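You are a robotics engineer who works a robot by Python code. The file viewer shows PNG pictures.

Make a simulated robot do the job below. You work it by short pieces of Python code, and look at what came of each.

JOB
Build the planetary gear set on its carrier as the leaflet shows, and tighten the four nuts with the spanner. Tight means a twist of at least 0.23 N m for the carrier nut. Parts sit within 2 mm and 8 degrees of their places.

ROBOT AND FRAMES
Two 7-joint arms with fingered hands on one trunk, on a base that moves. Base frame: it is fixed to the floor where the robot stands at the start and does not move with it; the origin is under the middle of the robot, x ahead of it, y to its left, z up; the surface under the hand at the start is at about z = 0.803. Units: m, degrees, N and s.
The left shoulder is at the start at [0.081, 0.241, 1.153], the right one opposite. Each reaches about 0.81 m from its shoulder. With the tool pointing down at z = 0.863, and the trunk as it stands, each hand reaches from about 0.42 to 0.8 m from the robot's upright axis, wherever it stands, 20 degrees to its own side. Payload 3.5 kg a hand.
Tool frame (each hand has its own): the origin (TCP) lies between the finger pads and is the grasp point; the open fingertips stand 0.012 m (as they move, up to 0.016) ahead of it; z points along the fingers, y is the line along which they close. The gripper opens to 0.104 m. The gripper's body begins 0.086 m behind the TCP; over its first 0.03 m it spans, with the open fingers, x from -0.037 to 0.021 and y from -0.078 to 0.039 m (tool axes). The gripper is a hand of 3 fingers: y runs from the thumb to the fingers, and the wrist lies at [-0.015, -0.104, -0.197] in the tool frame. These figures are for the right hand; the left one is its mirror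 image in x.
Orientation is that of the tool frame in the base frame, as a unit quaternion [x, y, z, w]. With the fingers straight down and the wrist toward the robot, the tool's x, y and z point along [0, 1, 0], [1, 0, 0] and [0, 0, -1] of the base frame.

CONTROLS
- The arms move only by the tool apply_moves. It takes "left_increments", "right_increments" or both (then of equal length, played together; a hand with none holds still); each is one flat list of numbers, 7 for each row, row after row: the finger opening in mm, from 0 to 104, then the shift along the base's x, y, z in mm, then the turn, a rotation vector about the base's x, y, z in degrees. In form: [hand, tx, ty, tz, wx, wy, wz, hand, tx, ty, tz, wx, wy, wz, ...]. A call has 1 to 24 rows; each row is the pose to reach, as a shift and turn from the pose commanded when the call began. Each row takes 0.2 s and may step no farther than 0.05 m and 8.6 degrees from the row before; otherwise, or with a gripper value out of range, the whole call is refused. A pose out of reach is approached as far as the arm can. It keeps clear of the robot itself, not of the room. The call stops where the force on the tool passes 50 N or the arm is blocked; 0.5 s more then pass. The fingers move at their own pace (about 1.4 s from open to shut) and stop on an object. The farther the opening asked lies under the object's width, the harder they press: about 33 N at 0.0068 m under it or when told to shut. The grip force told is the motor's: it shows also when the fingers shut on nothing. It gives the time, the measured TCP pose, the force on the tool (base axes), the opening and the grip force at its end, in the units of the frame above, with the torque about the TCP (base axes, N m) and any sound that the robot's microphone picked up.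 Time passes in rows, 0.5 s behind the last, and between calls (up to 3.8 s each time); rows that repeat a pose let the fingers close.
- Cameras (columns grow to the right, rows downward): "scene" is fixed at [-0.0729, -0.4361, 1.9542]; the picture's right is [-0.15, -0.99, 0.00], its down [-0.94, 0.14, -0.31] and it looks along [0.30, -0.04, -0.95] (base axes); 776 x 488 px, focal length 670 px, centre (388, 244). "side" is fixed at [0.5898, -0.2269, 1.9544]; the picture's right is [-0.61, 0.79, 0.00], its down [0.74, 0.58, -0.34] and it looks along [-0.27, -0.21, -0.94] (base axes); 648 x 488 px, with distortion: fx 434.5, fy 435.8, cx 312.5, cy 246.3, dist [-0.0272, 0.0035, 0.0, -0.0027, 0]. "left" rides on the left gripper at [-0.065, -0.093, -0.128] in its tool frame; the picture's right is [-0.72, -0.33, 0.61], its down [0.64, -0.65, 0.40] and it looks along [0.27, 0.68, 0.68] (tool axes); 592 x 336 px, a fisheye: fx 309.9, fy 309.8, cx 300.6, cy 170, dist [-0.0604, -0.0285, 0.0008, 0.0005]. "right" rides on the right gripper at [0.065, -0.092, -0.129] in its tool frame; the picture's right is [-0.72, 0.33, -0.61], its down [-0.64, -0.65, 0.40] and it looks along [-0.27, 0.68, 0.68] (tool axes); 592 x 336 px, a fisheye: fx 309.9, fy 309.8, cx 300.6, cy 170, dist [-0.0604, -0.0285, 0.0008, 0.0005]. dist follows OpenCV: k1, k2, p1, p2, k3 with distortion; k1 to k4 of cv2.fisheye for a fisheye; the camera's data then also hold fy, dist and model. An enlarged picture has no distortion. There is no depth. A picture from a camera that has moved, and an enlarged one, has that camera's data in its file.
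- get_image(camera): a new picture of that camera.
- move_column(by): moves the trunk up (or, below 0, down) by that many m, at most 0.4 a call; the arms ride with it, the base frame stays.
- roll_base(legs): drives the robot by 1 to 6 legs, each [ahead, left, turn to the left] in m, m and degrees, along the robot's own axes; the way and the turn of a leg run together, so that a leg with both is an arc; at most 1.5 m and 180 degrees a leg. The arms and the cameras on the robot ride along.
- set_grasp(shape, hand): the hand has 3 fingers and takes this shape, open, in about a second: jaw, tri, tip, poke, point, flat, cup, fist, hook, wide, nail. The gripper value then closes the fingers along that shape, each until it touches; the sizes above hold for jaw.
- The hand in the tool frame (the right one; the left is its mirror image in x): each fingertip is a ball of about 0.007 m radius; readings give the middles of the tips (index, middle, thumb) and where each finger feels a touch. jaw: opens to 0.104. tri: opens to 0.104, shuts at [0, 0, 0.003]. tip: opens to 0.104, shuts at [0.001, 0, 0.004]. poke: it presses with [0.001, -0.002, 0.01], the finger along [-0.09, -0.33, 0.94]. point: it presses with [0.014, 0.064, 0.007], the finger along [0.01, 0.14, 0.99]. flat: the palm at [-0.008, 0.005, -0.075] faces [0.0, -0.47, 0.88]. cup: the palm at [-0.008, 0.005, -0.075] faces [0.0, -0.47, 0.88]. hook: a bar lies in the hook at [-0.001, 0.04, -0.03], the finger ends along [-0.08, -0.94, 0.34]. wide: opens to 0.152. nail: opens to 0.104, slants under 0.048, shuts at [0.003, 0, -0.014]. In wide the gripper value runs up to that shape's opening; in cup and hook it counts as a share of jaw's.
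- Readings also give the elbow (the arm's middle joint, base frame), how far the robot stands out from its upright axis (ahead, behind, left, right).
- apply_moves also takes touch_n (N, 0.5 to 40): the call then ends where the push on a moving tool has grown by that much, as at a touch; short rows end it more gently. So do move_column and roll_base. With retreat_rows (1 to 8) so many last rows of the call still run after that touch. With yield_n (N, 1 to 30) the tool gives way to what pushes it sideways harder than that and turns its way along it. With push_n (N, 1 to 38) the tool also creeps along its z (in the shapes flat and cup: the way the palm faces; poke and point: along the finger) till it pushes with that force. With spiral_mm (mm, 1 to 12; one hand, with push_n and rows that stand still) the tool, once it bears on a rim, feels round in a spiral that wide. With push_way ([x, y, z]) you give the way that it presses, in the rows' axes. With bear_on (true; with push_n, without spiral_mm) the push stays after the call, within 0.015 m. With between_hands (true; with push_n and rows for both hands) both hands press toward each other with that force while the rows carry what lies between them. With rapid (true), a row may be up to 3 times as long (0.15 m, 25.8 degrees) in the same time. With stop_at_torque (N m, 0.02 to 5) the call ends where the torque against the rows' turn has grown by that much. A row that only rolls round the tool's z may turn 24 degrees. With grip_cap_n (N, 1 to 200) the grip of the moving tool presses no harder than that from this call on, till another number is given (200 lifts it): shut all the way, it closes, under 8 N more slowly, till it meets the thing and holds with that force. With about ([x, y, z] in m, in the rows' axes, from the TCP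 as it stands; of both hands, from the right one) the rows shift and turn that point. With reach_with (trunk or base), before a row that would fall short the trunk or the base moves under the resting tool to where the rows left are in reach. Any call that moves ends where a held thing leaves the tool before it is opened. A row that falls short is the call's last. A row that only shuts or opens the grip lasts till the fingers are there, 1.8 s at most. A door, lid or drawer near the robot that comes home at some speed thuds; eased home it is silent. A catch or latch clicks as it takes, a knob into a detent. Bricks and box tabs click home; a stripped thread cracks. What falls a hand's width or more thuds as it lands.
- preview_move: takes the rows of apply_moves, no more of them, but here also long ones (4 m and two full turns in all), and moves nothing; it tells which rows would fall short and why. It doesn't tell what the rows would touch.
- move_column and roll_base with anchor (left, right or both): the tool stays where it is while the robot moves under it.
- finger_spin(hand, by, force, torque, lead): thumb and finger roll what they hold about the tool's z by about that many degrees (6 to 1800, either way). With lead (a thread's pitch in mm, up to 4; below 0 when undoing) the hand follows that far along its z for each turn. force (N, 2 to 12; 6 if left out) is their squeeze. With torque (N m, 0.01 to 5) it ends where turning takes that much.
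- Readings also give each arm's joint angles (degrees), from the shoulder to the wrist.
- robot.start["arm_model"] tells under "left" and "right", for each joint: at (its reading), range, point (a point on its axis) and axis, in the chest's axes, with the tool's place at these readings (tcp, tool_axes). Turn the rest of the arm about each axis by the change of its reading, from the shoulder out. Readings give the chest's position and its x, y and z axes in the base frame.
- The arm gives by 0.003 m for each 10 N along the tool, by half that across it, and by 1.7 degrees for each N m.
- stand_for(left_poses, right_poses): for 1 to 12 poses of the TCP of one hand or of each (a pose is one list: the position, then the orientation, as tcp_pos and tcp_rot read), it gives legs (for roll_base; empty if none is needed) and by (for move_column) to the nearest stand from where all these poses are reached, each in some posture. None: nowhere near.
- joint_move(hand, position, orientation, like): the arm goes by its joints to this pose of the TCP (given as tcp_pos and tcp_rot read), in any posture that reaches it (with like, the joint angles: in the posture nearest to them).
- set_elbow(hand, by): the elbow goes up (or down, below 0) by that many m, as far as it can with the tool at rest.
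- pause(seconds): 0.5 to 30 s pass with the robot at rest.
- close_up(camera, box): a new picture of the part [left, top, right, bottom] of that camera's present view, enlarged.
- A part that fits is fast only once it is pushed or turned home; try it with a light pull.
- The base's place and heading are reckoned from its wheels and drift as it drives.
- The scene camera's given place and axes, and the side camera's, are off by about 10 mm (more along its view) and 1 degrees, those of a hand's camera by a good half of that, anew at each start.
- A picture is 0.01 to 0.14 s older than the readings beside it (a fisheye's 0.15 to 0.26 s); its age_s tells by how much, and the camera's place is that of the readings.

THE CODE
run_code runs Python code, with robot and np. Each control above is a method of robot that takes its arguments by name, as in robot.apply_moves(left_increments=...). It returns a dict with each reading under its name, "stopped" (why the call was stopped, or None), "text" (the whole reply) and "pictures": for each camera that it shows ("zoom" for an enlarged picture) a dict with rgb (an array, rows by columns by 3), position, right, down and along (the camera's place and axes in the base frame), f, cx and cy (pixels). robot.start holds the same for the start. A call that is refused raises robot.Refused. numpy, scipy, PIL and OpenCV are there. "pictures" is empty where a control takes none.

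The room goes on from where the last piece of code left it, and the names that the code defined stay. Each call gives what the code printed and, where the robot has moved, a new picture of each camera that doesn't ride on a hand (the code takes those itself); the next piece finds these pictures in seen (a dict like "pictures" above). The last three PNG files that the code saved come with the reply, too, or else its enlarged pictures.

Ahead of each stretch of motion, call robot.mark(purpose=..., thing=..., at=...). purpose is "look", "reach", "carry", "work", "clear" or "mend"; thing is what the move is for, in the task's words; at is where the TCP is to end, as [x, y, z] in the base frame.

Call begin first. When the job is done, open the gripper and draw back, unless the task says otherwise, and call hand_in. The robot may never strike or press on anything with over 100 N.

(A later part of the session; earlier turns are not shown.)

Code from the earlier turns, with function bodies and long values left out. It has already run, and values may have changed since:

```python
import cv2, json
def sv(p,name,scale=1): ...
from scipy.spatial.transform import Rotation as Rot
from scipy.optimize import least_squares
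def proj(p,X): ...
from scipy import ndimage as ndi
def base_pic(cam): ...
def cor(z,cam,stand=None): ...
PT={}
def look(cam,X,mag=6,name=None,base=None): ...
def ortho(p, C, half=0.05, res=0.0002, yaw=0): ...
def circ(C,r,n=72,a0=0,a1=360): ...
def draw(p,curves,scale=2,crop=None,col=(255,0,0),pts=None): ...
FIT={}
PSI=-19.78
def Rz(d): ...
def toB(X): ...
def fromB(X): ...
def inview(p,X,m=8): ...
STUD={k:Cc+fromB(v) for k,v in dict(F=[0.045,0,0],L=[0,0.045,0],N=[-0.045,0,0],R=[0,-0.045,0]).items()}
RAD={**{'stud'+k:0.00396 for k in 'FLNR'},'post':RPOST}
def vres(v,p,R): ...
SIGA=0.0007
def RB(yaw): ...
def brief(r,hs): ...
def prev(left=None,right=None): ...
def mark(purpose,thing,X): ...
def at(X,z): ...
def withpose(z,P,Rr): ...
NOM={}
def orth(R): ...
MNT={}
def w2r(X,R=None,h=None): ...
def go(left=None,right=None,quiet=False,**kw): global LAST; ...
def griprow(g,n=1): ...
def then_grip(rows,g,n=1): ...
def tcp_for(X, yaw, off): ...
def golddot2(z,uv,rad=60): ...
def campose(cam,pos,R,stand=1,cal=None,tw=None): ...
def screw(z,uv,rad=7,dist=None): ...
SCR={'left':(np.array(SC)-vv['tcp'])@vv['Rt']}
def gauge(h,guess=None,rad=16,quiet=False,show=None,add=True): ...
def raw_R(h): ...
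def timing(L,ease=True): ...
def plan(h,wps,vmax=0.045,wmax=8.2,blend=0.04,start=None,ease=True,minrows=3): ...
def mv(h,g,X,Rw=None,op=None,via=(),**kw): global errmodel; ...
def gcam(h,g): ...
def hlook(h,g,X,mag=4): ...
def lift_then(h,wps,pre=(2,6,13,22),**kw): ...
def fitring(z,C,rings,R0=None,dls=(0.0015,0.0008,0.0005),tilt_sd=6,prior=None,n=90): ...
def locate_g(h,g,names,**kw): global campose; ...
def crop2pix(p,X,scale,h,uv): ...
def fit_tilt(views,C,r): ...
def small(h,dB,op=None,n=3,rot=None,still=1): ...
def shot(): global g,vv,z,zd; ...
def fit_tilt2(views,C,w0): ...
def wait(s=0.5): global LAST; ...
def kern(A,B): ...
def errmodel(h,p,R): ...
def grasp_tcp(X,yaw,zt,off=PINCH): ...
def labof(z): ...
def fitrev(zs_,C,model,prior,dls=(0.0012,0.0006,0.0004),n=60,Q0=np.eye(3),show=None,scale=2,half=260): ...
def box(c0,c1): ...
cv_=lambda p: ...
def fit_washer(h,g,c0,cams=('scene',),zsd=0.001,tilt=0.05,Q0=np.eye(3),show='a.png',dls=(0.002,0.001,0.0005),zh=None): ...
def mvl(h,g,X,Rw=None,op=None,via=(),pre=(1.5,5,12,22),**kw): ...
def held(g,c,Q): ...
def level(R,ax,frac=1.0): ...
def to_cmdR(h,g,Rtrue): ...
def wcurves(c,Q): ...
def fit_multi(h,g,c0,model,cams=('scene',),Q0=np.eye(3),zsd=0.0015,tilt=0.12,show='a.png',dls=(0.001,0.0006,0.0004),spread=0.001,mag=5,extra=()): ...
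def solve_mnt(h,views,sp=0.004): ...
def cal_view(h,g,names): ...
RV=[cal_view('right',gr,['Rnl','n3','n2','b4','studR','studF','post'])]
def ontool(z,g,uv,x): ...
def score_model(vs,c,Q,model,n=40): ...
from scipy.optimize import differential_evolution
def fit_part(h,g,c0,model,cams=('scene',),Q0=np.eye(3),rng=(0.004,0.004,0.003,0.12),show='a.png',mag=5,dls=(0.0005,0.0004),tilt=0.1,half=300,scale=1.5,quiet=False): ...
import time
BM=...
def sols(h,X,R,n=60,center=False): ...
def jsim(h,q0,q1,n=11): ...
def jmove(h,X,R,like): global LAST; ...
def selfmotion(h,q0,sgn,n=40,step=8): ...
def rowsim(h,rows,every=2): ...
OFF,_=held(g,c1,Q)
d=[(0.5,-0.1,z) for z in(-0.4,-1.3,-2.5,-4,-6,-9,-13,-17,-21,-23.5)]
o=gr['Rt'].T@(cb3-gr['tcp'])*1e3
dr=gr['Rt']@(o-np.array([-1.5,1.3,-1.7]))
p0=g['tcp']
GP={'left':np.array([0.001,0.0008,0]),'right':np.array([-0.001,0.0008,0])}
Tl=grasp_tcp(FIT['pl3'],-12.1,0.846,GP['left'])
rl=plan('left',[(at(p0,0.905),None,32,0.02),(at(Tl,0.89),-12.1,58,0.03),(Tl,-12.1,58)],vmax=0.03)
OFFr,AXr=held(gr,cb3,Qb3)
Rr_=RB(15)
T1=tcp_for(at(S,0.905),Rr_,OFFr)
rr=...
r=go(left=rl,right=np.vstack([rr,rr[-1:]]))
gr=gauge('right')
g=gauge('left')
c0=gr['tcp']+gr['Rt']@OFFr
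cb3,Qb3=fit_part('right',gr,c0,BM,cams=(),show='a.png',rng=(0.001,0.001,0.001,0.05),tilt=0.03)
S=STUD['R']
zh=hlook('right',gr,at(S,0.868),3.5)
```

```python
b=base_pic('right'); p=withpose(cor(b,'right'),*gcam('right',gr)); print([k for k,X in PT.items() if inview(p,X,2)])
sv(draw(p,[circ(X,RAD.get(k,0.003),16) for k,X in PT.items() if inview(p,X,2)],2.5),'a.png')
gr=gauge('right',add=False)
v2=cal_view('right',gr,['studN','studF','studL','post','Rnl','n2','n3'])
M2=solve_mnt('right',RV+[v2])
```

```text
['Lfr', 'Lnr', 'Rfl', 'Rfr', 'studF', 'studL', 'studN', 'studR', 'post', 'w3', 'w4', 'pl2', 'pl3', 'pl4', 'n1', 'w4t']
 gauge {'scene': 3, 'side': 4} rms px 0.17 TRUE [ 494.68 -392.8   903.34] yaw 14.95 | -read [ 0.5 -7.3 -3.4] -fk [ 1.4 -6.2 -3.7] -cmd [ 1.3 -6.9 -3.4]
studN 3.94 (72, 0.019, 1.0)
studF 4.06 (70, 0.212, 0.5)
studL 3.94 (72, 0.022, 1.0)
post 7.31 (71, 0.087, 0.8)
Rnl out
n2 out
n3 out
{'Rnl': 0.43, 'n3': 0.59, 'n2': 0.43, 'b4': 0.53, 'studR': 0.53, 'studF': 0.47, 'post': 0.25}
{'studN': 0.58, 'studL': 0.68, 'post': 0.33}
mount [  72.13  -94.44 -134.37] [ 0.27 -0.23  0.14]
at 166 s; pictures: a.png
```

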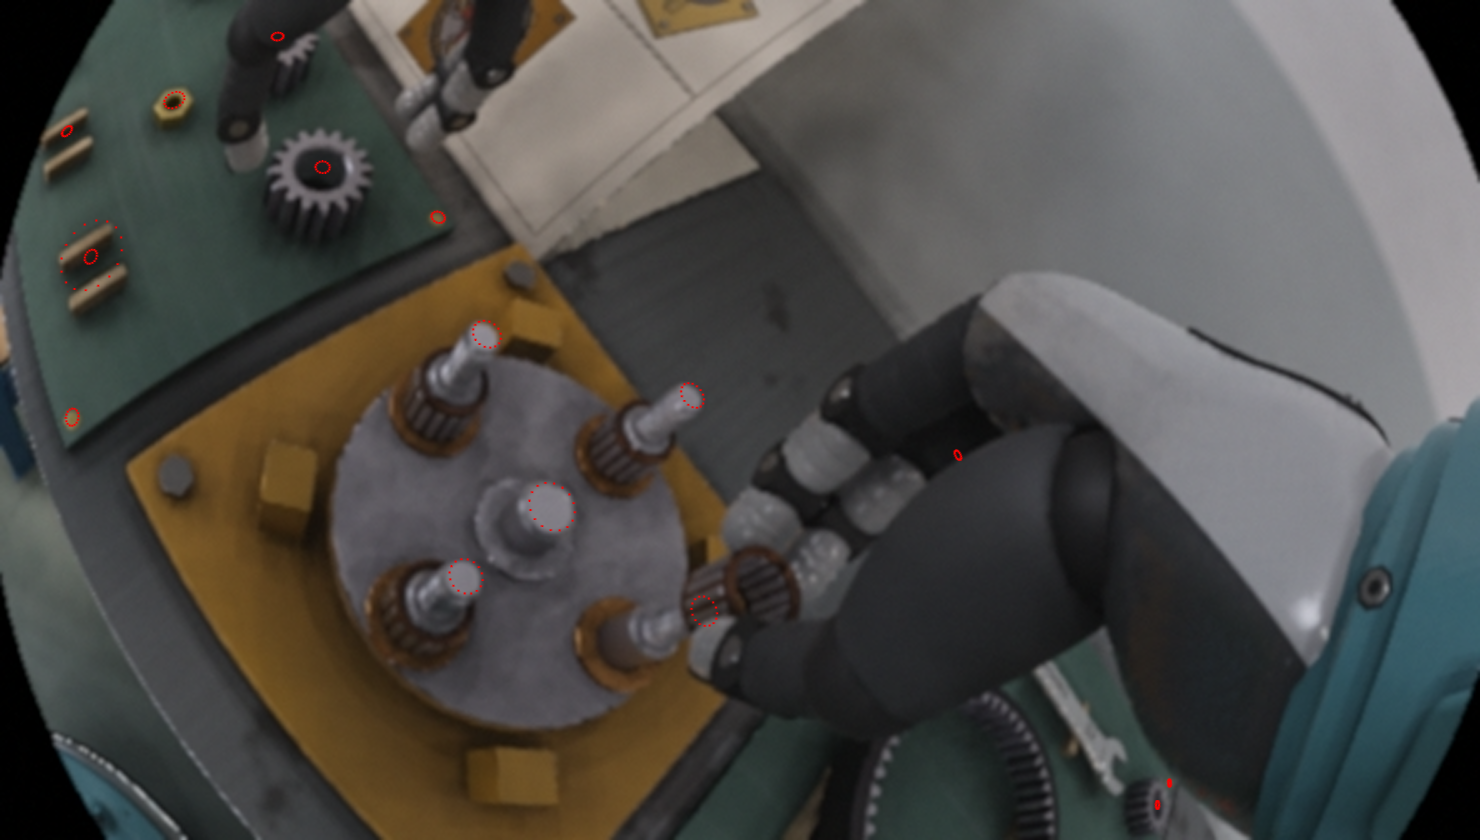

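```python
SCRC={h:SCR[h].mean(0) for h in SCR}
def adj_g(g,x):
    h=g['h']; s=g['tcp']+g['Rt']@SCRC[h]; Rt=Rot.from_rotvec(x[3:6]).as_matrix()@g['Rt']; q=dict(g); q['Rt']=Rt; q['tcp']=s+x[:3]-Rt@SCRC[h]; return q
def solve_mnt(h,views,sp=0.004,spos=0.0003,srot=0.2):
    P0_,R0m=NOM[h]
    def ap(x): return P0_+x[:3],R0m@Rot.from_rotvec(x[3:6]).as_matrix()
    def f(x):
        p,R=ap(x); res=[]
        for i,v in enumerate(views):
            y=x[6+6*i:12+6*i]; q=adj_g(v['g'],y)
            res+=list(vres(v,q['tcp']+q['Rt']@p,q['Rt']@R)/SIGA)+list(y[:3]/spos)+list(y[3:]/np.radians(srot))
        return np.r_[res,x[:3]/sp]
    s=least_squares(f,np.zeros(6+6*len(views)),x_scale=1e-3,loss='soft_l1',f_scale=2); p,R=ap(s.x); R=orth(R)
    for i,v in enumerate(views):
        y=s.x[6+6*i:12+6*i]; q=adj_g(v['g'],y); Pc=q['tcp']+q['Rt']@p
        print(dict(zip(v['names'],np.round(np.linalg.norm(vres(v,Pc,q['Rt']@R).reshape(-1,3),axis=1)*np.linalg.norm(np.array(v['X'])-Pc,axis=1)*1e3,2).tolist())),'dtcp',np.round(toB(q['tcp']-v['g']['tcp'])*1e3,2),'dr',np.round(np.degrees(toB(y[3:])),2))
    print('mount',np.round(p*1e3,2),np.round(np.degrees(s.x[3:6]),2)); return [p,R]
def refine(g,names,spos=0.0003,srot=0.2,keep=None):
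    h=g['h']; v=cal_view(h,g,names); p,R=MNT[h]
    def f(y):
        q=adj_g(g,y); return np.r_[vres(v,q['tcp']+q['Rt']@p,q['Rt']@R)/SIGA,y[:3]/spos,y[3:]/np.radians(srot)]
    s=least_squares(f,np.zeros(6),x_scale=1e-3,loss='soft_l1',f_scale=2); q=adj_g(g,s.x); Pc=q['tcp']+q['Rt']@p
    print(' refine',dict(zip(v['names'],np.round(np.linalg.norm(vres(v,Pc,q['Rt']@R).reshape(-1,3),axis=1)*np.linalg.norm(np.array(v['X'])-Pc,axis=1)*1e3,2).tolist())),'dtcp',np.round(toB(q['tcp']-g['tcp'])*1e3,2),'dr',np.round(np.degrees(toB(s.x[3:])),2))
    if keep is not None: keep.append(v)
    return q
RAD['post']=0.0072
v2=cal_view('right',gr,['studN','studF','studL','post','Lfr','Lnr','n1']); RV.append(v2)
MNT['right']=solve_mnt('right',RV)
g2=refine(gr,['studN','studF','studL','post','Lfr','Lnr','n1'])
cb3,Qb3=fit_part('right',g2,c0,BM,cams=(),show='a.png',rng=(0.001,0.001,0.001,0.05),tilt=0.03)
```

```text
studN 3.93 (72, 0.019, 1.0)
studF 3.91 (72, 0.024, 1.0)
studL 4.19 (71, 0.165, 0.56)
post 7.32 (72, 0.089, 0.78)
n1 6.04 (72, 0.098, 0.67)
{'Rnl': 0.12, 'n3': 0.13, 'n2': 0.12, 'b4': 0.11, 'studR': 0.13, 'studF': 0.32, 'post': 0.31} dtcp [-0.23 -0.3  -0.21] dr [-0.03  0.02 -0.06]
{'studN': 0.29, 'studF': 0.17, 'studL': 0.89, 'post': 0.21, 'Lfr': 0.35, 'Lnr': 0.62, 'n1': 0.62} dtcp [0.32 0.11 0.24] dr [ 0.02 -0.02  0.05]
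mount [  72.04  -94.64 -134.3 ] [ 0.35 -0.22  0.07]
studN 3.94 (72, 0.023, 1.0)
studF 3.96 (72, 0.019, 1.0)
studL 3.96 (72, 0.021, 1.0)
post 6.95 (72, 0.014, 0.97)
n1 5.0 (72, 0.043, 0.99)
 refine {'studN': 0.11, 'studF': 0.04, 'studL': 0.09, 'post': 0.04, 'Lfr': 0.12, 'Lnr': 0.15, 'n1': 0.13} dtcp [0.43 0.21 0.42] dr [0.11 0.01 0.05]
 part B [ 497.83 -392.36  905.76] axis [0.05  0.045 0.998] off [-0.48  2.68 -2.01] ax [ 0.033  0.057 -0.998] 207 / 240
   [('ri', 0.01085, 'far', 59, 60, -0.07), ('ri', 0.0083, 'near', 49, 60, 0.0), ('ri', 0.0083, 'far', 52, 60, 0.04), ('ri', 0.0108, 'near', 47, 60, 0.02)]
at 166 s; pictures: a.png
```

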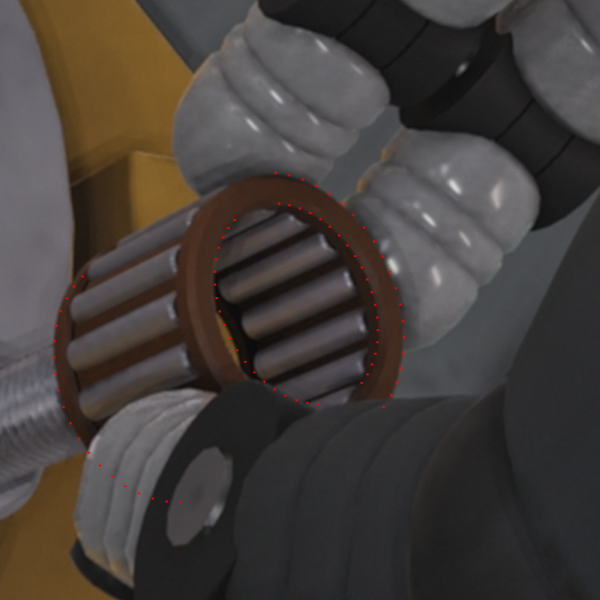

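```python
RAD['post']=0.00697; RAD['n1']=0.0051
RV[-1]=cal_view('right',g2,['studN','studF','studL','post','Lfr','Lnr','n1']); RV[-1]['g']=gr; MNT['right']=solve_mnt('right',RV)
OFFr=np.array([-0.0006,0.0024,-0.0018]); AXr=np.array([0.02,0.035,-1]); AXr/=np.linalg.norm(AXr)
Rl=level(g2['Rt'],AXr); Rc_=to_cmdR('right',g2,Rl); S=STUD['R']
T1=tcp_for(at(S,0.899),Rl,OFFr); T2=tcp_for(at(S,0.880),Rl,OFFr)
rr=mv('right',g2,T2,Rc_,via=[(T1,Rc_,None,0.003)],vmax=0.008); print(np.round(rr,1))
# planet fit
PM=[(0.0114,-0.0009,'far'),(0.0123,0,'near'),(0.0123,0,'far')]
g=gauge('left'); cp,Qp=fit_part('left',g,FIT['pl3'],PM,show='b.png',rng=(0.001,0.001,0.001,0.005),tilt=0.005,mag=4)
```

```text
studN 3.96 (72, 0.024, 1.0)
studF 3.97 (72, 0.019, 1.0)
studL 3.97 (72, 0.02, 1.0)
post 6.98 (72, 0.015, 0.97)
n1 4.98 (72, 0.022, 0.99)
{'Rnl': 0.12, 'n3': 0.14, 'n2': 0.12, 'b4': 0.11, 'studR': 0.12, 'studF': 0.35, 'post': 0.33} dtcp [-0.22 -0.38 -0.28] dr [-0.06 -0.02 -0.05]
{'studN': 0.07, 'studF': 0.03, 'studL': 0.08, 'post': 0.04, 'Lfr': 0.15, 'Lnr': 0.11, 'n1': 0.06} dtcp [0.36 0.18 0.31] dr [ 0.06 -0.01  0.04]
mount [  71.7   -94.52 -134.42] [ 0.39 -0.31  0.13]
[[  0.    0.1   0.2  -3.4   0.4  -1.1   0. ]
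 [  0.    0.2   0.3 -10.3   0.9  -2.2   0. ]
 [  0.    0.2   0.3 -17.9   0.9  -2.2   0. ]
 [  0.    0.2   0.3 -22.8   0.9  -2.2   0. ]
 [  0.    0.2   0.3 -25.1   0.9  -2.2   0. ]
 [  0.    0.2   0.3 -25.6   0.9  -2.2   0. ]]
 gauge {'scene': 3, 'side': 4} rms px 0.18 TRUE [ 517.94 -195.88  846.2 ] yaw -12.13 | -read [ 0.8 -4.9 -3.5] -fk [ 0.7 -5.  -4.6] -cmd [ 0.5 -5.4 -3.2]
 part B [ 519.89 -193.61  821.89] axis [-0.001  0.004  1.   ] off [ 2.64  1.36 24.31] ax [ 0.002  0.001 -1.   ] 270 / 299
   [('le', 0.0114, 'far', 60, 60, -0.04), ('le', 0.0123, 'near', 49, 60, 0.04), ('le', 0.0123, 'far', 54, 60, 0.08), ('sc', 0.0114, 'far', 29, 29, -0.07), ('sc', 0.0123, 'near', 51, 59, -0.04), ('sc', 0.0123, 'far', 27, 31, 0.07)]
at 166 s; pictures: b.png
```

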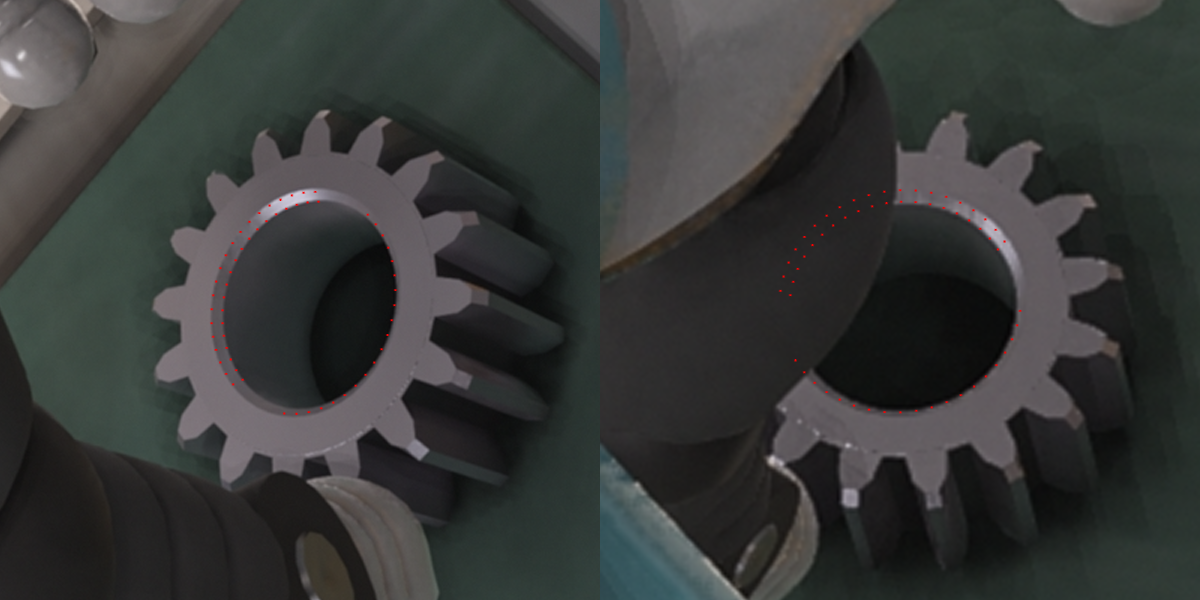

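```python
def polar(z,C,N,ph,r0,r1,nr=200,na=200):
    rr_=np.linspace(r1,r0,nr); aa=np.linspace(-180/N,180/N,na); acc=[]
    for k in range(N):
        a=np.radians(aa+ph+PSI+k*360/N); G=np.array(C)+np.stack([rr_[:,None]*np.cos(a),rr_[:,None]*np.sin(a),0*rr_[:,None]*a],-1)
        uv=proj(z,G.reshape(-1,3)).reshape(nr,na,2).astype(np.float32); acc.append(cv2.remap(z['rgb'],uv[...,0],uv[...,1],cv2.INTER_CUBIC))
    return np.median(np.array(acc),0).astype(np.uint8)
z1=look('side',FIT['pl1']); z2=look('scene',FIT['pl1']); z3=look('scene',FIT['sun']); z4=hlook('left',g,FIT['pl3'],4)
t=[polar(z1,FIT['pl1'],16,4.16,0.014,0.024,400,300),polar(z2,FIT['pl1'],16,4.16,0.014,0.024,400,300),polar(z4,FIT['pl3'],16,-0.85,0.014,0.024,400,300),np.clip(polar(z3,FIT['sun'],20,3.9,0.019,0.029,400,300)*2.0,0,255).astype(np.uint8)]
sv(np.hstack(t),'a.png')
sv(np.hstack([ortho(z4,FIT['pl3'],0.03,0.0001,PSI),np.clip(ortho(z3,FIT['sun'],0.03,0.0001,PSI)*2.0,0,255).astype(np.uint8)]),'b.png')
```

```text
at 166 s; pictures: a.png, b.png
```

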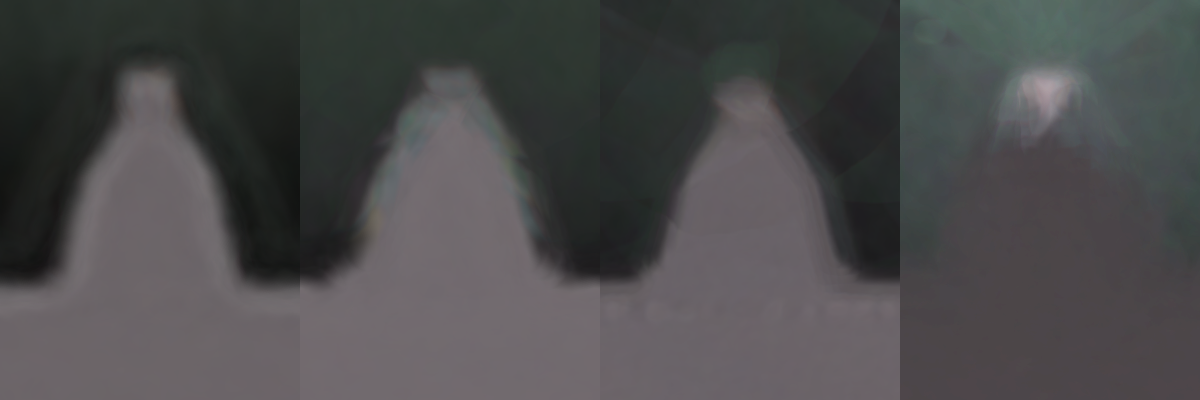

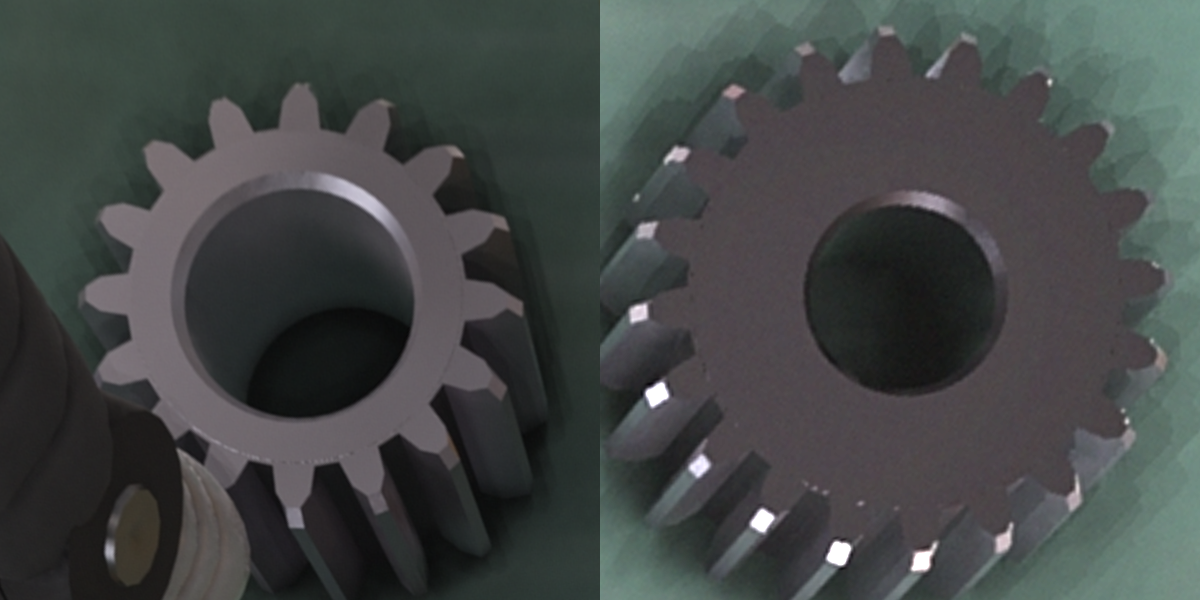

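```python
def gear_tpl(N,kind):
    P=[];T=[]
    if kind=='ring':
        fl_=RINGFL; root=0.0684; extra=[]
    else:
        dr=(N-16)*0.00125; fl_=[(0.0176+dr,0.00192,-0.05),(0.0185+dr,0.00183,-0.13),(0.0194+dr,0.00166,-0.27),(0.0203+dr,0.00133,-0.45)]; root=0.01687+dr
    for k in range(N):
        a=2*np.pi*k/N; er=np.array([np.cos(a),np.sin(a),0]); et=np.array([-np.sin(a),np.cos(a),0])
        for r_,hw,sl in fl_:
            for s in(1,-1): P.append(er*np.sqrt(r_**2-hw**2)+et*hw*s); T.append(er+et*sl*s)
        a+=np.pi/N; P.append(root*np.array([np.cos(a),np.sin(a),0])); T.append(np.array([-np.sin(a),np.cos(a),0]))
    if kind!='ring':
        rb=0.0114 if kind=='planet' else 0.0094
        for a in np.linspace(0,2*np.pi,40,endpoint=False): P.append([rb*np.cos(a),rb*np.sin(a),-0.001]); T.append([-np.sin(a),np.cos(a),0])
    P=np.array(P); T=np.array(T,float); return P,T/np.linalg.norm(T,axis=1)[:,None]
TPL={'planet':gear_tpl(16,'planet'),'sun':gear_tpl(20,'sun')}; NT={'planet':16,'sun':20,'ring':52}
def prep(z,sig=1.2):
    L=cv2.GaussianBlur(cv2.cvtColor(z['rgb'],cv2.COLOR_RGB2LAB).astype(np.float32),(0,0),sig)*np.float32([1,2,2]); return cv2.Sobel(L,-1,1,0)/8,cv2.Sobel(L,-1,0,1)/8
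def frame6(x,Q0): return Rot.from_rotvec([x[3],x[4],0]).as_matrix()@Q0@Rz(np.degrees(x[5]))
def fit_tpl(vs,c0,Q0,tpl,rng=(0.002,0.002,0.002,0.05,0.1),show='a.png',tilt=0.1,zsd=0.002,half=300,scale=1.5,de=True,dls=(0.0005,0.0003)):
    P,T=tpl; G=[prep(z,1.5) for z in vs]; G1=[prep(z,0.8) for z in vs]
    def uvn(z,x):
        Q=frame6(x,Q0); X=P@Q.T+c0+x[:3]; uv=proj(z,X); t=proj(z,X+1e-4*T@Q.T)-uv; t/=np.linalg.norm(t,axis=1)[:,None]; return uv,np.c_[-t[:,1],t[:,0]]
    def sc(x):
        s=0
        for z,(gx,gy) in zip(vs,G):
            uv,n=uvn(z,x); H,W=gx.shape[:2]; i=np.clip(np.round(uv).astype(int),0,[W-1,H-1]); a=gx[i[:,1],i[:,0]]; b=gy[i[:,1],i[:,0]]
            s+=np.mean(np.minimum(np.maximum(np.linalg.norm(a*n[:,:1]+b*n[:,1:],axis=1)-1.2*np.linalg.norm(a*n[:,1:]-b*n[:,:1],axis=1),0),6))
        return -s
    x=np.zeros(6)
    if de: x=differential_evolution(sc,[(-rng[0],rng[0]),(-rng[1],rng[1]),(-rng[2],rng[2]),(-rng[3],rng[3]),(-rng[3],rng[3]),(-rng[4],rng[4])],popsize=12,maxiter=60,seed=1,polish=False,tol=1e-3,x0=np.zeros(6)).x
    for dl in dls:
        E=[]
        for z,(gx,gy) in zip(vs,G1):
            uv,n=uvn(z,x); k=z['f']/np.linalg.norm(np.array(z['position'])-c0); w=max(dl*k,1.5); t=np.linspace(-w,w,21); pts=uv[:,None]+t[None,:,None]*n[:,None]
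            sm=lambda A:np.stack([ndi.map_coordinates(A[...,c],[pts[...,1],pts[...,0]],order=1,mode='constant') for c in range(3)],-1)
            a,b=sm(gx),sm(gy); gn=np.linalg.norm(a*n[:,None,:1]+b*n[:,None,1:],axis=2); gt=np.linalg.norm(a*n[:,None,1:]-b*n[:,None,:1],axis=2)
            j=gn.argmax(1); I=np.arange(len(j)); ok=(j>0)&(j<20)&(gn[I,j]>1.0)&(gn[I,j]>1.8*gt[I,j]); jj=np.clip(j,1,19)
            den=gn[I,jj-1]-2*gn[I,jj]+gn[I,jj+1]; o=np.where(den<0,0.5*(gn[I,jj-1]-gn[I,jj+1])/np.minimum(den,-1e-9),0)
            E.append((z,ok,uv+(t[jj]+o*(t[1]-t[0]))[:,None]*n,n,k))
        def f(y): return np.r_[np.concatenate([np.sum((uvn(z,y)[0]-e)*n,1)[ok]/k/0.0001 for z,ok,e,n,k in E]),y[:2]/0.003,y[2]/zsd,y[3:5]/tilt]
        def loss(s):
            rho=np.array([1.44*np.log1p(s/1.44),1/(1+s/1.44),-1/1.44/(1+s/1.44)**2]); rho[0,-5:]=s[-5:]; rho[1,-5:]=1; rho[2,-5:]=0; return rho
        x=least_squares(f,x,x_scale=[1e-3]*3+[0.02]*3,loss=loss).x
    Q=frame6(x,Q0); c=c0+x[:3]; rr=np.abs(f(x)[:-5])
    if show: sv(np.hstack([draw(z,[P@Q.T+c],scale if z['cam'] in('left','right') else scale*2,(c,half)) for z in vs]),show)
    return c,Q,([int(e[1].sum()) for e in E],round(float(np.median(rr))*0.1,3))
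def gph(Q,N): 
    e=toB(Q[:,0]); return (np.degrees(np.arctan2(e[1],e[0]))+180/N)%(360/N)-180/N
def fit_gear(h,g,c0,kind,Q0,cams=('scene',),mag=4,**kw):
    if np.isscalar(Q0): Q0=Rz(PSI+Q0)
    vs=([hlook(h,g,c0,mag)] if h else [])+[look(cm,c0) for cm in cams]
    c,Q,q=fit_tpl(vs,np.array(c0),Q0,TPL[kind],**kw)
    print(f' {kind} B',np.round(toB(c)*1e3,2),'axis',np.round(toB(Q[:,2])[:2],3),'phase',round(gph(Q,NT[kind]),2),*(('off',np.round(g['Rt'].T@(c-g['tcp'])*1e3,2),'ax',np.round((g['Rt'].T@Q[:,2])[:2],3)) if g else ()),q)
    return c,Q
t=time.time()
cp,Qp=fit_gear('left',g,FIT['pl3'],'planet',-0.85,show='a.png'); print(time.time()-t)
fit_gear('left',g,FIT['pl3'],'planet',-0.85,cams=(),show=None)
cs,Qs=fit_gear(None,None,FIT['sun'],'sun',3.9,cams=('scene','side'),show='b.png',tilt=0.003)
c_,Q_=fit_gear(None,None,FIT['pl1'],'planet',4.16,cams=('scene','side'),show='c.png')
```

```text
planet B [ 519.45 -194.02  822.29] axis [-0.007 -0.006] phase -0.85 off [ 2.15  1.02 23.91] ax [-0.008 -0.003] ([177, 120], 0.078)
2.9805235862731934
 planet B [ 518.31 -194.45  823.95] axis [ 0.001 -0.   ] phase -0.96 off [ 1.49  0.   22.25] ax [-0.001  0.004] ([177], 0.048)
 sun B [ 438.   -755.14  823.59] axis [ 0.    -0.001] phase 3.79 ([161, 180], 0.119)
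 planet B [526.64 -11.5  823.65] axis [-0.007 -0.006] phase 4.1 ([175, 184], 0.08)
at 166 s; pictures: a.png, b.png, c.png
```

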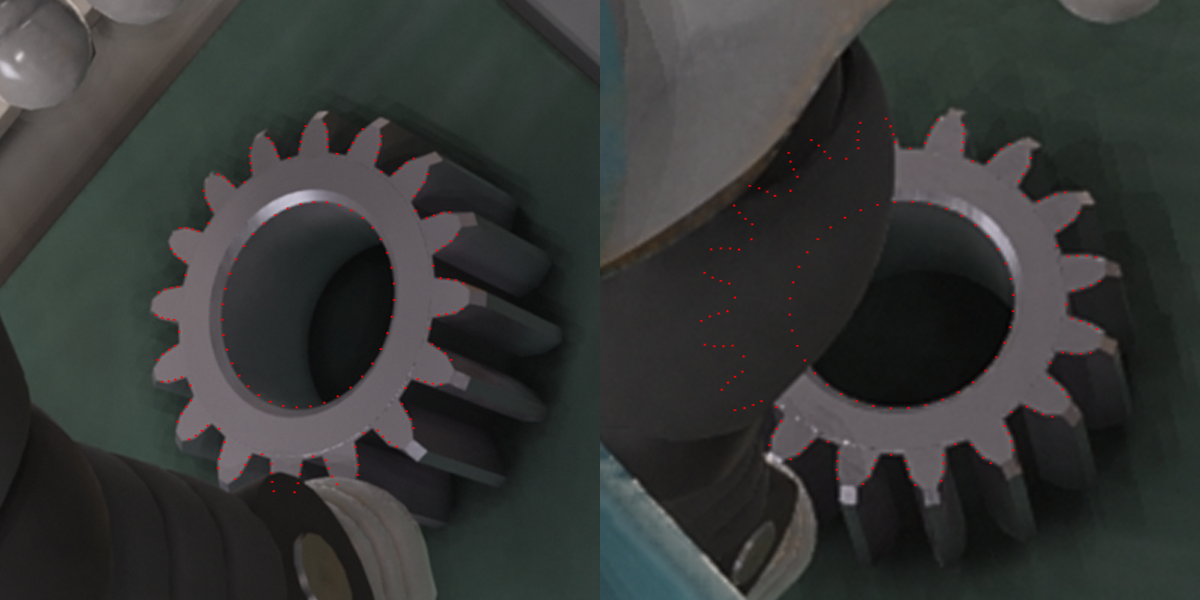

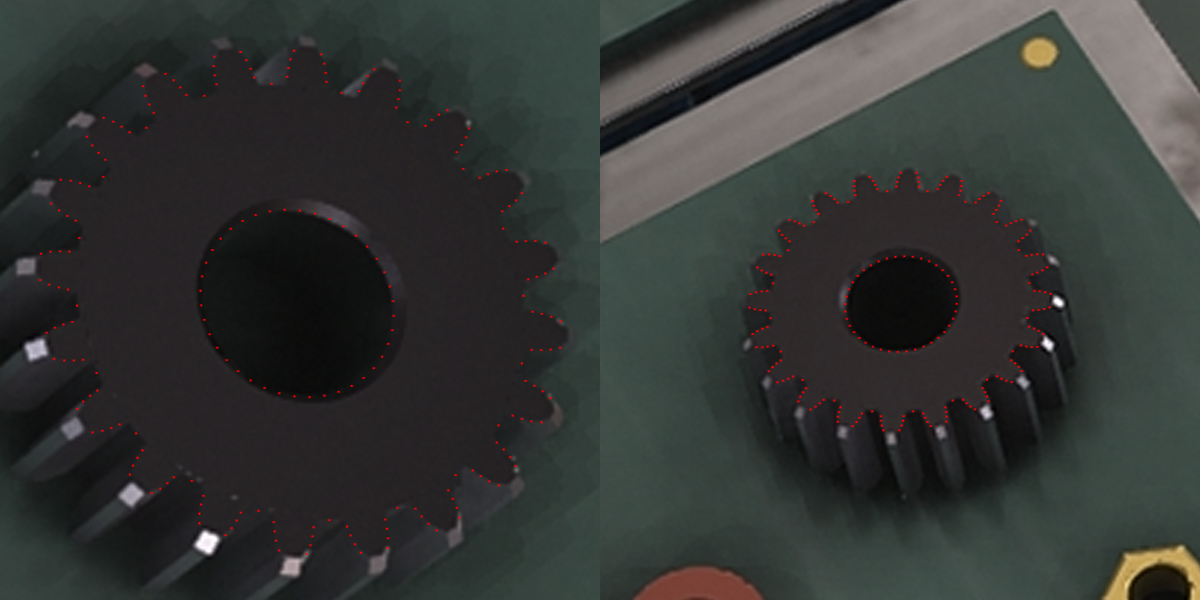

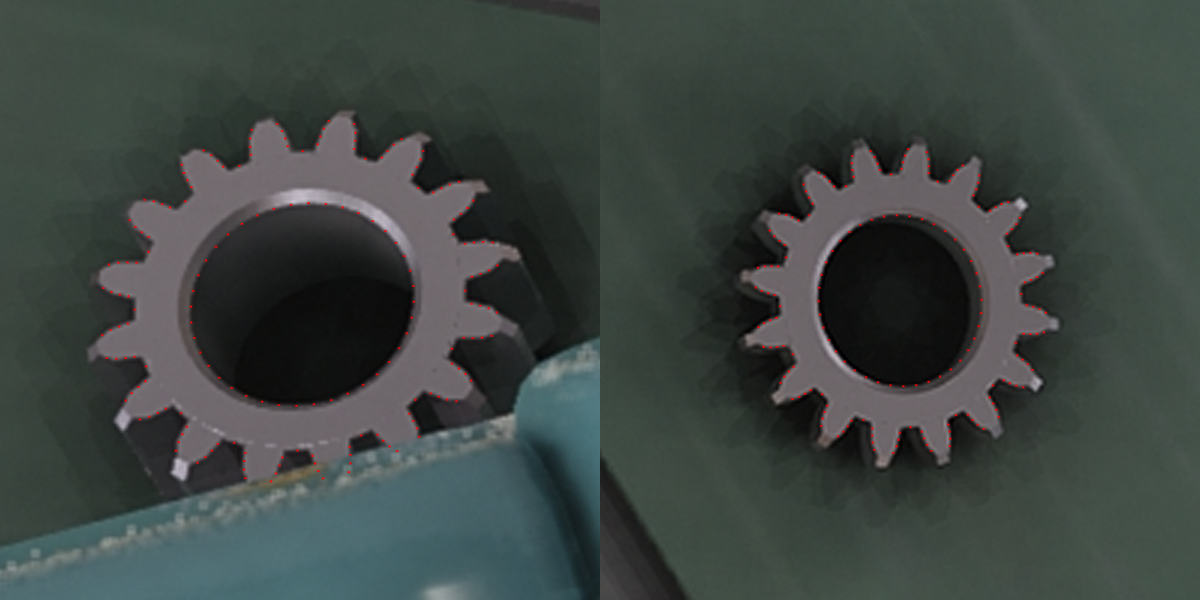

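```python
for k in('planet','sun'): TPL[k]=(TPL[k][0]*1.006,TPL[k][1])
cp=at(cp,0.823)
Tl=grasp_tcp(cp,-12.1,0.820,GP['left']); el=toB(Tl-g['tcp'])*1e3; print(el)
rl=small('left',el+[0,-0.6,0],op=58,n=5,still=1)
mark('carry','needle bearing',T2)
r=go(left=rl,right=np.vstack([rr,rr[-1:]]))
gr=gauge('right'); g2=refine(gr,['studN','studF','studL','post','Lfr','Lnr']); c0=g2['tcp']+g2['Rt']@OFFr; print(toB(c0)*1e3)
cb3,Qb3=fit_part('right',g2,c0,BM,cams=(),rng=(0.001,0.001,0.001,0.05),tilt=0.03,quiet=True)
g=gauge('left'); print(np.round(g['Rt'].T@(cp-g['tcp'])*1e3,2),r['left_fingertips'])
```

```text
[  0.5187   1.0491 -26.1955]
  read-cmd [-0.9 -1.   0.1]
  read-cmd [ 0.7 -2.2  1.1]
left t=167.9 B=[ 517.8 -195.7  819.7] yaw=-12.1 tilt=[ 0.  -0.2] F=[-0.5 -0.8 -0.4] T=[ 0.03 -0.02 -0.01] open=55.8 gf=0.1 q=[63.4, 46.4, -71.5, 114.3, 34.1, -68.8, 55.6]
right t=167.9 B=[ 495.6 -394.4  878.8] yaw=15.0 tilt=[ 1.4 -1.5] F=[ 0.4  0.  -0.7] T=[-0.02  0.02 -0.01] open=17.0 gf=3.5 q=[50.9, 16.1, -51.8, 116.4, 18.2, -97.3, 46.6]
  > right_touch: [[0.004, 0.0112, 0.0031], [-0.0084, 0.0104, 0.0033], [-0.0009, -0.0102, 0.0032]]
  > left joints allow a turn about the tool's z of: [200.0, -130.0]
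  > right joints allow a turn about the tool's z of: [30.0, -220.0]
 gauge {'scene': 3, 'side': 4} rms px 0.16 TRUE [ 495.26 -393.18  877.8 ] yaw 14.98 | -read [ 1.1 -5.4 -4.4] -fk [ 1.8 -6.3 -4.2] -cmd [ 1.8 -7.7 -3.3]
studN 3.97 (72, 0.018, 1.0)
studF 3.99 (72, 0.025, 0.99)
studL 3.97 (72, 0.018, 1.0)
post 6.97 (72, 0.011, 1.0)
 refine {'studN': 0.11, 'studF': 0.06, 'studL': 0.04, 'post': 0.05, 'Lfr': 0.21, 'Lnr': 0.02} dtcp [0.61 0.11 0.05] dr [-0.03  0.07 -0.02]
[ 498.3025 -393.0751  879.722 ]
 part B [ 498.22 -393.02  880.18] axis [-0.031 -0.034  0.999] off [-0.51  2.35 -2.26] ax [-0.007 -0.006 -1.   ] 213 / 240
 gauge {'scene': 4, 'side': 4} rms px 0.25 TRUE [ 518.32 -195.09  819.75] yaw -12.18 | -read [ 1.2 -4.1 -3.5] -fk [ 1.5 -5.6 -3.8] -cmd [ 0.3 -5.1 -3.5]
[ 1.28  0.88 -3.24] [[-0.0061, 0.0358, 0.0039], [0.0111, 0.036, 0.0038], [-0.0006, -0.0359, 0.0031]]
at 168 s; pictures: scene, side, a.png
```

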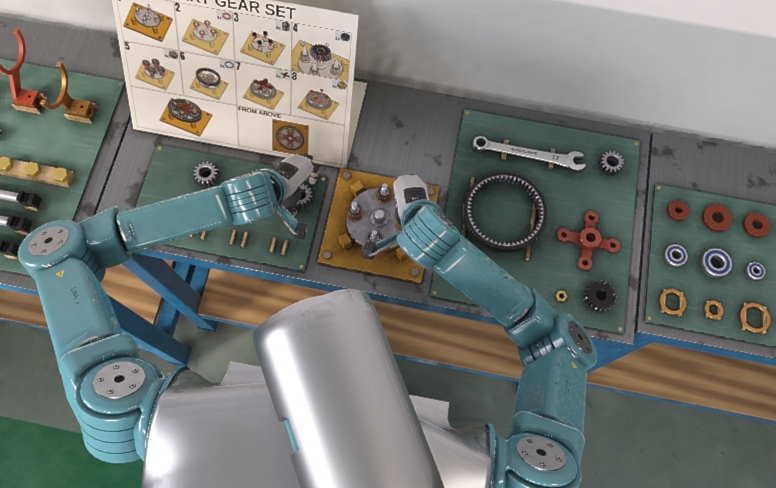

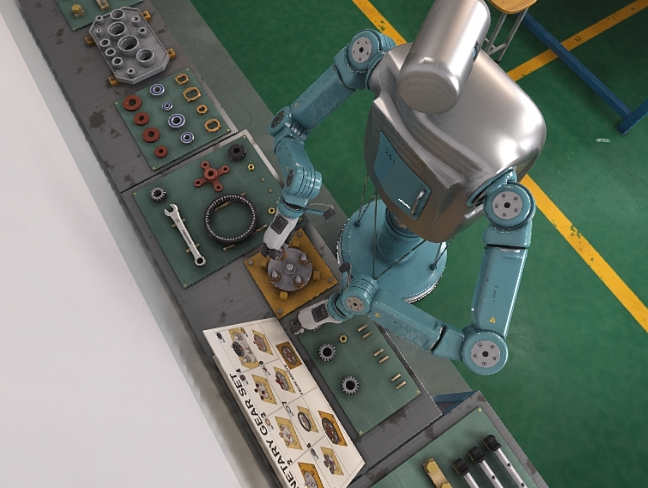

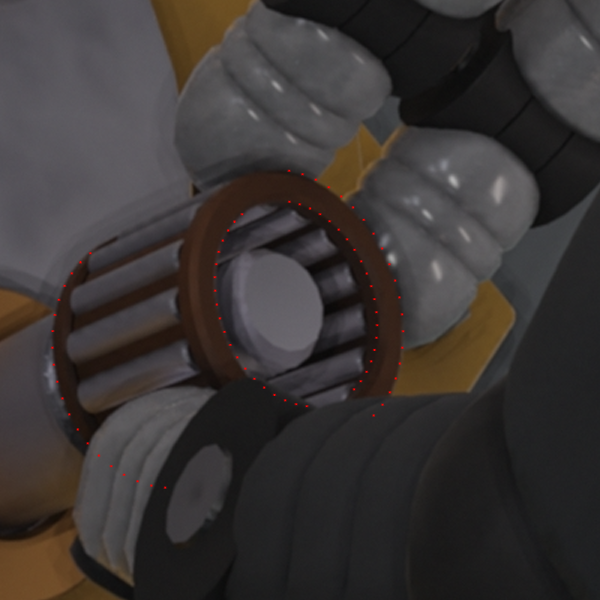

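```python
d=[(-0.7,0.0,z) for z in(-0.8,-2,-3.3,-4.8,-6.8,-9.8,-14,-18,-22,-24.5)]
mark('carry','needle bearing',gr['tcp']+fromB(d[-1])/1000)
r=go(right=np.array([[0,*fromB(x),0,0,0] for x in d]),touch_n=5)
gr=gauge('right'); c0=gr['tcp']+gr['Rt']@OFFr; print(toB(c0)*1e3)
cb3,Qb3=fit_part('right',gr,c0,BM,cams=(),rng=(0.0015,0.0015,0.004,0.05),tilt=0.03,quiet=True)
```

```text
read-cmd [ 1.2 -0.3  0.8]
right t=170.5 B=[ 495.4 -392.2  853.7] yaw=15.0 tilt=[ 1.4 -1.5] F=[ 2.6 -0.9  1.2] T=[-0.02 -0.03  0.01] open=16.1 gf=4.3 q=[48.4, 16.7, -53.2, 115.0, 15.9, -93.7, 46.8]
  > right_touch: [[0.005, 0.0119, 0.0037], [-0.0081, 0.0113, 0.0041], [0.0007, -0.0092, 0.0034]]
  > right joints allow a turn about the tool's z of: [40.0, -220.0]
 gauge {'scene': 4, 'side': 4} rms px 0.13 TRUE [ 494.39 -392.3   854.68] yaw 14.96 | -read [ 0.4 -6.5 -2.7] -fk [ 1.5 -6.8 -3.9] -cmd [ 1.6 -6.8 -1.9]
[ 496.8114 -392.3052  856.5507]
 part B [ 497.19 -391.5   857.95] axis [0.073 0.002 0.997] off [ 0.1   3.02 -3.17] ax [ 0.001  0.105 -0.995] 189 / 240
at 170 s; pictures: scene, side, a.png
```

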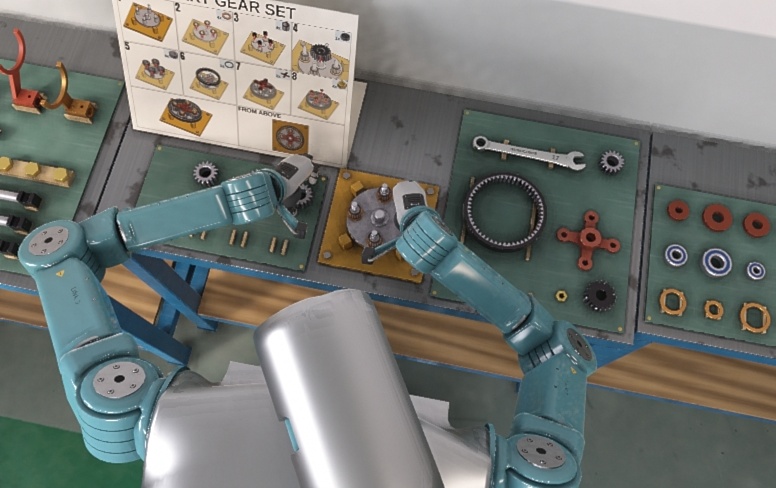

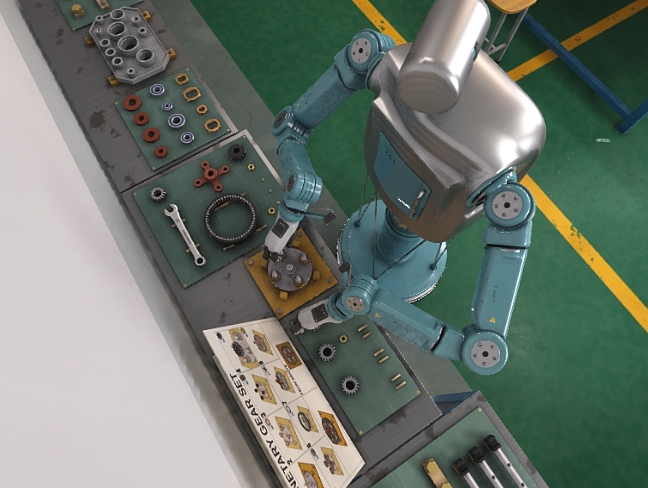

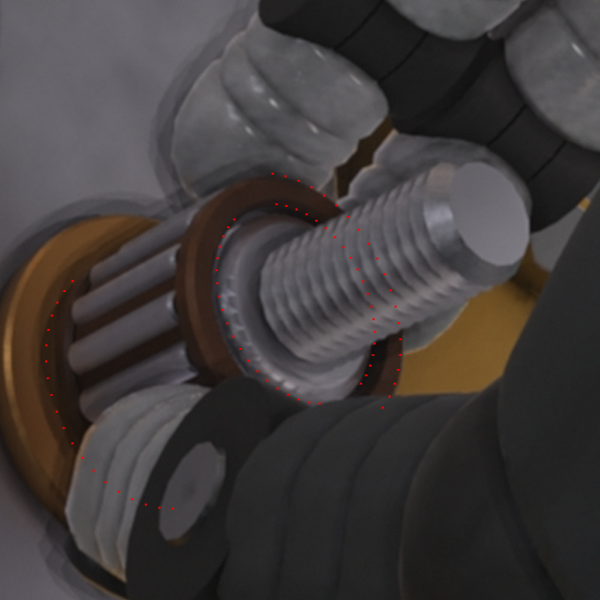

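```python
mark('clear','needle bearing',at(gr['tcp'],0.905))
r=go(right=griprow(32,2),left=griprow(0,2),grip_cap_n=15,quiet=True); brief(r,['left'])
p0=gr['tcp']; cs=at(cs,0.823); Tr=grasp_tcp(cs,48.8,0.846,np.array([-0.002,0.0008,0]))
rr=plan('right',[(at(p0,0.908),None,32,0.02),(at(Tr,0.89),48.8,68,0.04),(Tr,48.8,68)])
prev(right=rr); rowsim('right',rr,3)
```

```text
left t=172.4 B=[ 517.9 -195.8  819.7] yaw=-12.1 tilt=[ 0.  -0.2] F=[-0.4 -1.8 -0.3] T=[ 0.01  0.01 -0.02] open=36.0 gf=14.1 q=[63.4, 46.4, -71.4, 114.3, 34.2, -68.8, 55.6]
  > left_touch: [[-0.0051, 0.021, 0.0042], [0.0075, 0.0216, 0.0033], [0.0004, -0.0222, 0.0025]]
  > left joints allow a turn about the tool's z of: [200.0, -130.0]
  > right joints allow a turn about the tool's z of: [40.0, -220.0]
13 rows: every row is in reach
right fingertips at the last pose, as now bent (base frame): [[0.174, -0.837, 0.846], [0.182, -0.851, 0.846], [0.136, -0.865, 0.847]]
   [ 50  16 -52 116  17 -96  47] [ 0.29 -0.66  0.94] 0.0
   [ 47  34 -39 128  36 -93  34] [ 0.26 -0.75  0.96] 0.0
   [ 31  61 -20 128  64 -71  10] [ 0.17 -0.86  1.02] 0.0
   [-10  83  12 112 101 -53 -33] [ 0.11 -0.9   1.12] 0.0
   [ -4  83   0 108 102 -48 -41] [ 0.11 -0.9   1.11] 0.0
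at 172 s; pictures: scene, side
```

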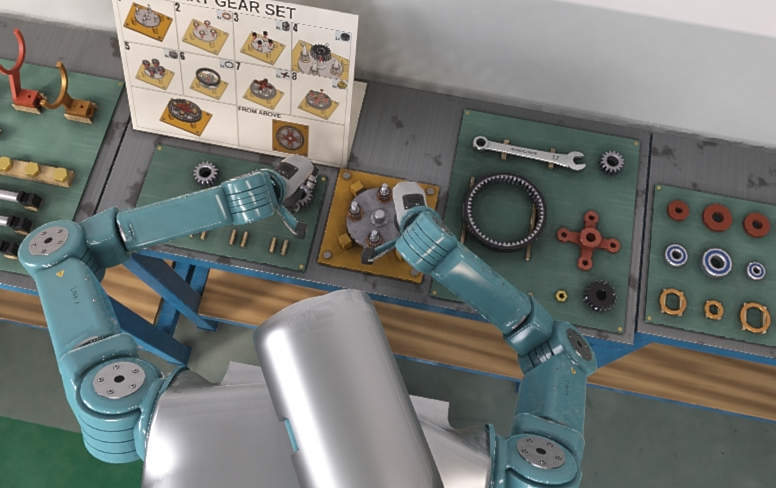

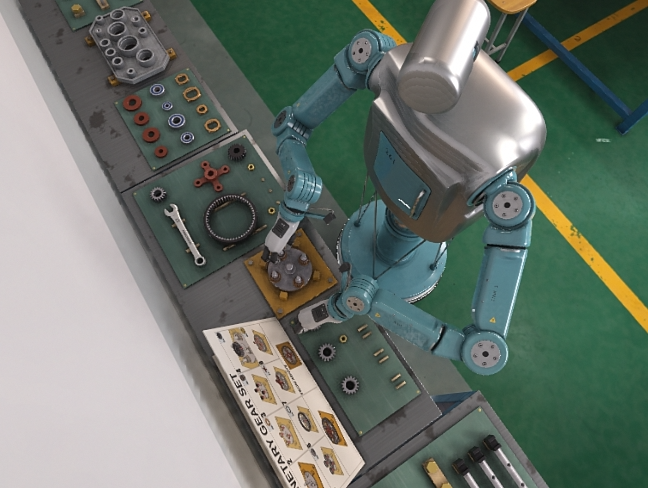

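```python
mark('reach','sun gear',Tr)
r=go(right=np.vstack([rr,rr[-1:]]))
gr=gauge('right'); g=gauge('left'); print(r['left_fingertips'],toB(r['right_elbow']))
cs2,Qs=fit_gear('right',gr,cs,'sun',3.8,show='a.png',tilt=0.01,rng=(0.002,0.002,0.001,0.01,0.05),mag=3.5)
cp,Qp=fit_gear('left',g,cp,'planet',-0.85,show='b.png',rng=(0.003,0.003,0.002,0.05,0.19))
zs=look('scene',fromB([0.4976,-0.3473,0.84])); sv(draw(zs,[circ(at(STUD[k],0.8548),0.0108,36) for k in 'FNLR'],1.3),'c.png')
```

```text
read-cmd [-1.   0.9 -1. ]
right t=175.4 B=[ 435.  -753.5  845. ] yaw=48.9 tilt=[0.  0.1] F=[-0.2 -0.9 -1.2] T=[ 0.01 -0.01  0.02] open=69.3 gf=0.1 q=[-4.0, 76.4, 4.4, 108.4, 96.8, -54.4, -39.0]
  > left_touch: [[-0.0054, 0.0206, 0.0037], [0.0084, 0.0221, 0.004], [0.0001, -0.0217, 0.0028]]
  > right joints allow a turn about the tool's z of: [110.0, -160.0]
 gauge {'scene': 4, 'side': 4} rms px 0.23 TRUE [ 435.33 -754.15  846.03] yaw 48.81 | -read [ 1.1 -6.1 -3. ] -fk [ 1.6 -6.5 -3.8] -cmd [ 0.1 -5.1 -3.9]
 gauge {'scene': 4, 'side': 4} rms px 0.25 TRUE [ 518.38 -194.98  819.81] yaw -12.13 | -read [ 1.2 -4.2 -3.5] -fk [ 1.4 -4.5 -4.4] -cmd [ 0.4 -5.  -3.4]
[[-0.0073, 0.0231, 0.0044], [0.0112, 0.0251, 0.0039], [0.0002, -0.0264, 0.0035]] [ 0.1057 -0.8982  1.0744]
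 sun B [ 438.15 -754.98  822.07] axis [0.003 0.001] phase 3.8 off [-2.71  1.25 23.96] ax [0.    0.002] ([167, 78], 0.088)
 planet B [ 519.98 -193.99  823.  ] axis [ 0.001 -0.002] phase 1.35 off [ 1.31  1.36 -3.18] ax [-0.002  0.005] ([150, 106], 0.056)
at 175 s; pictures: scene, side, a.png, b.png, c.png
```

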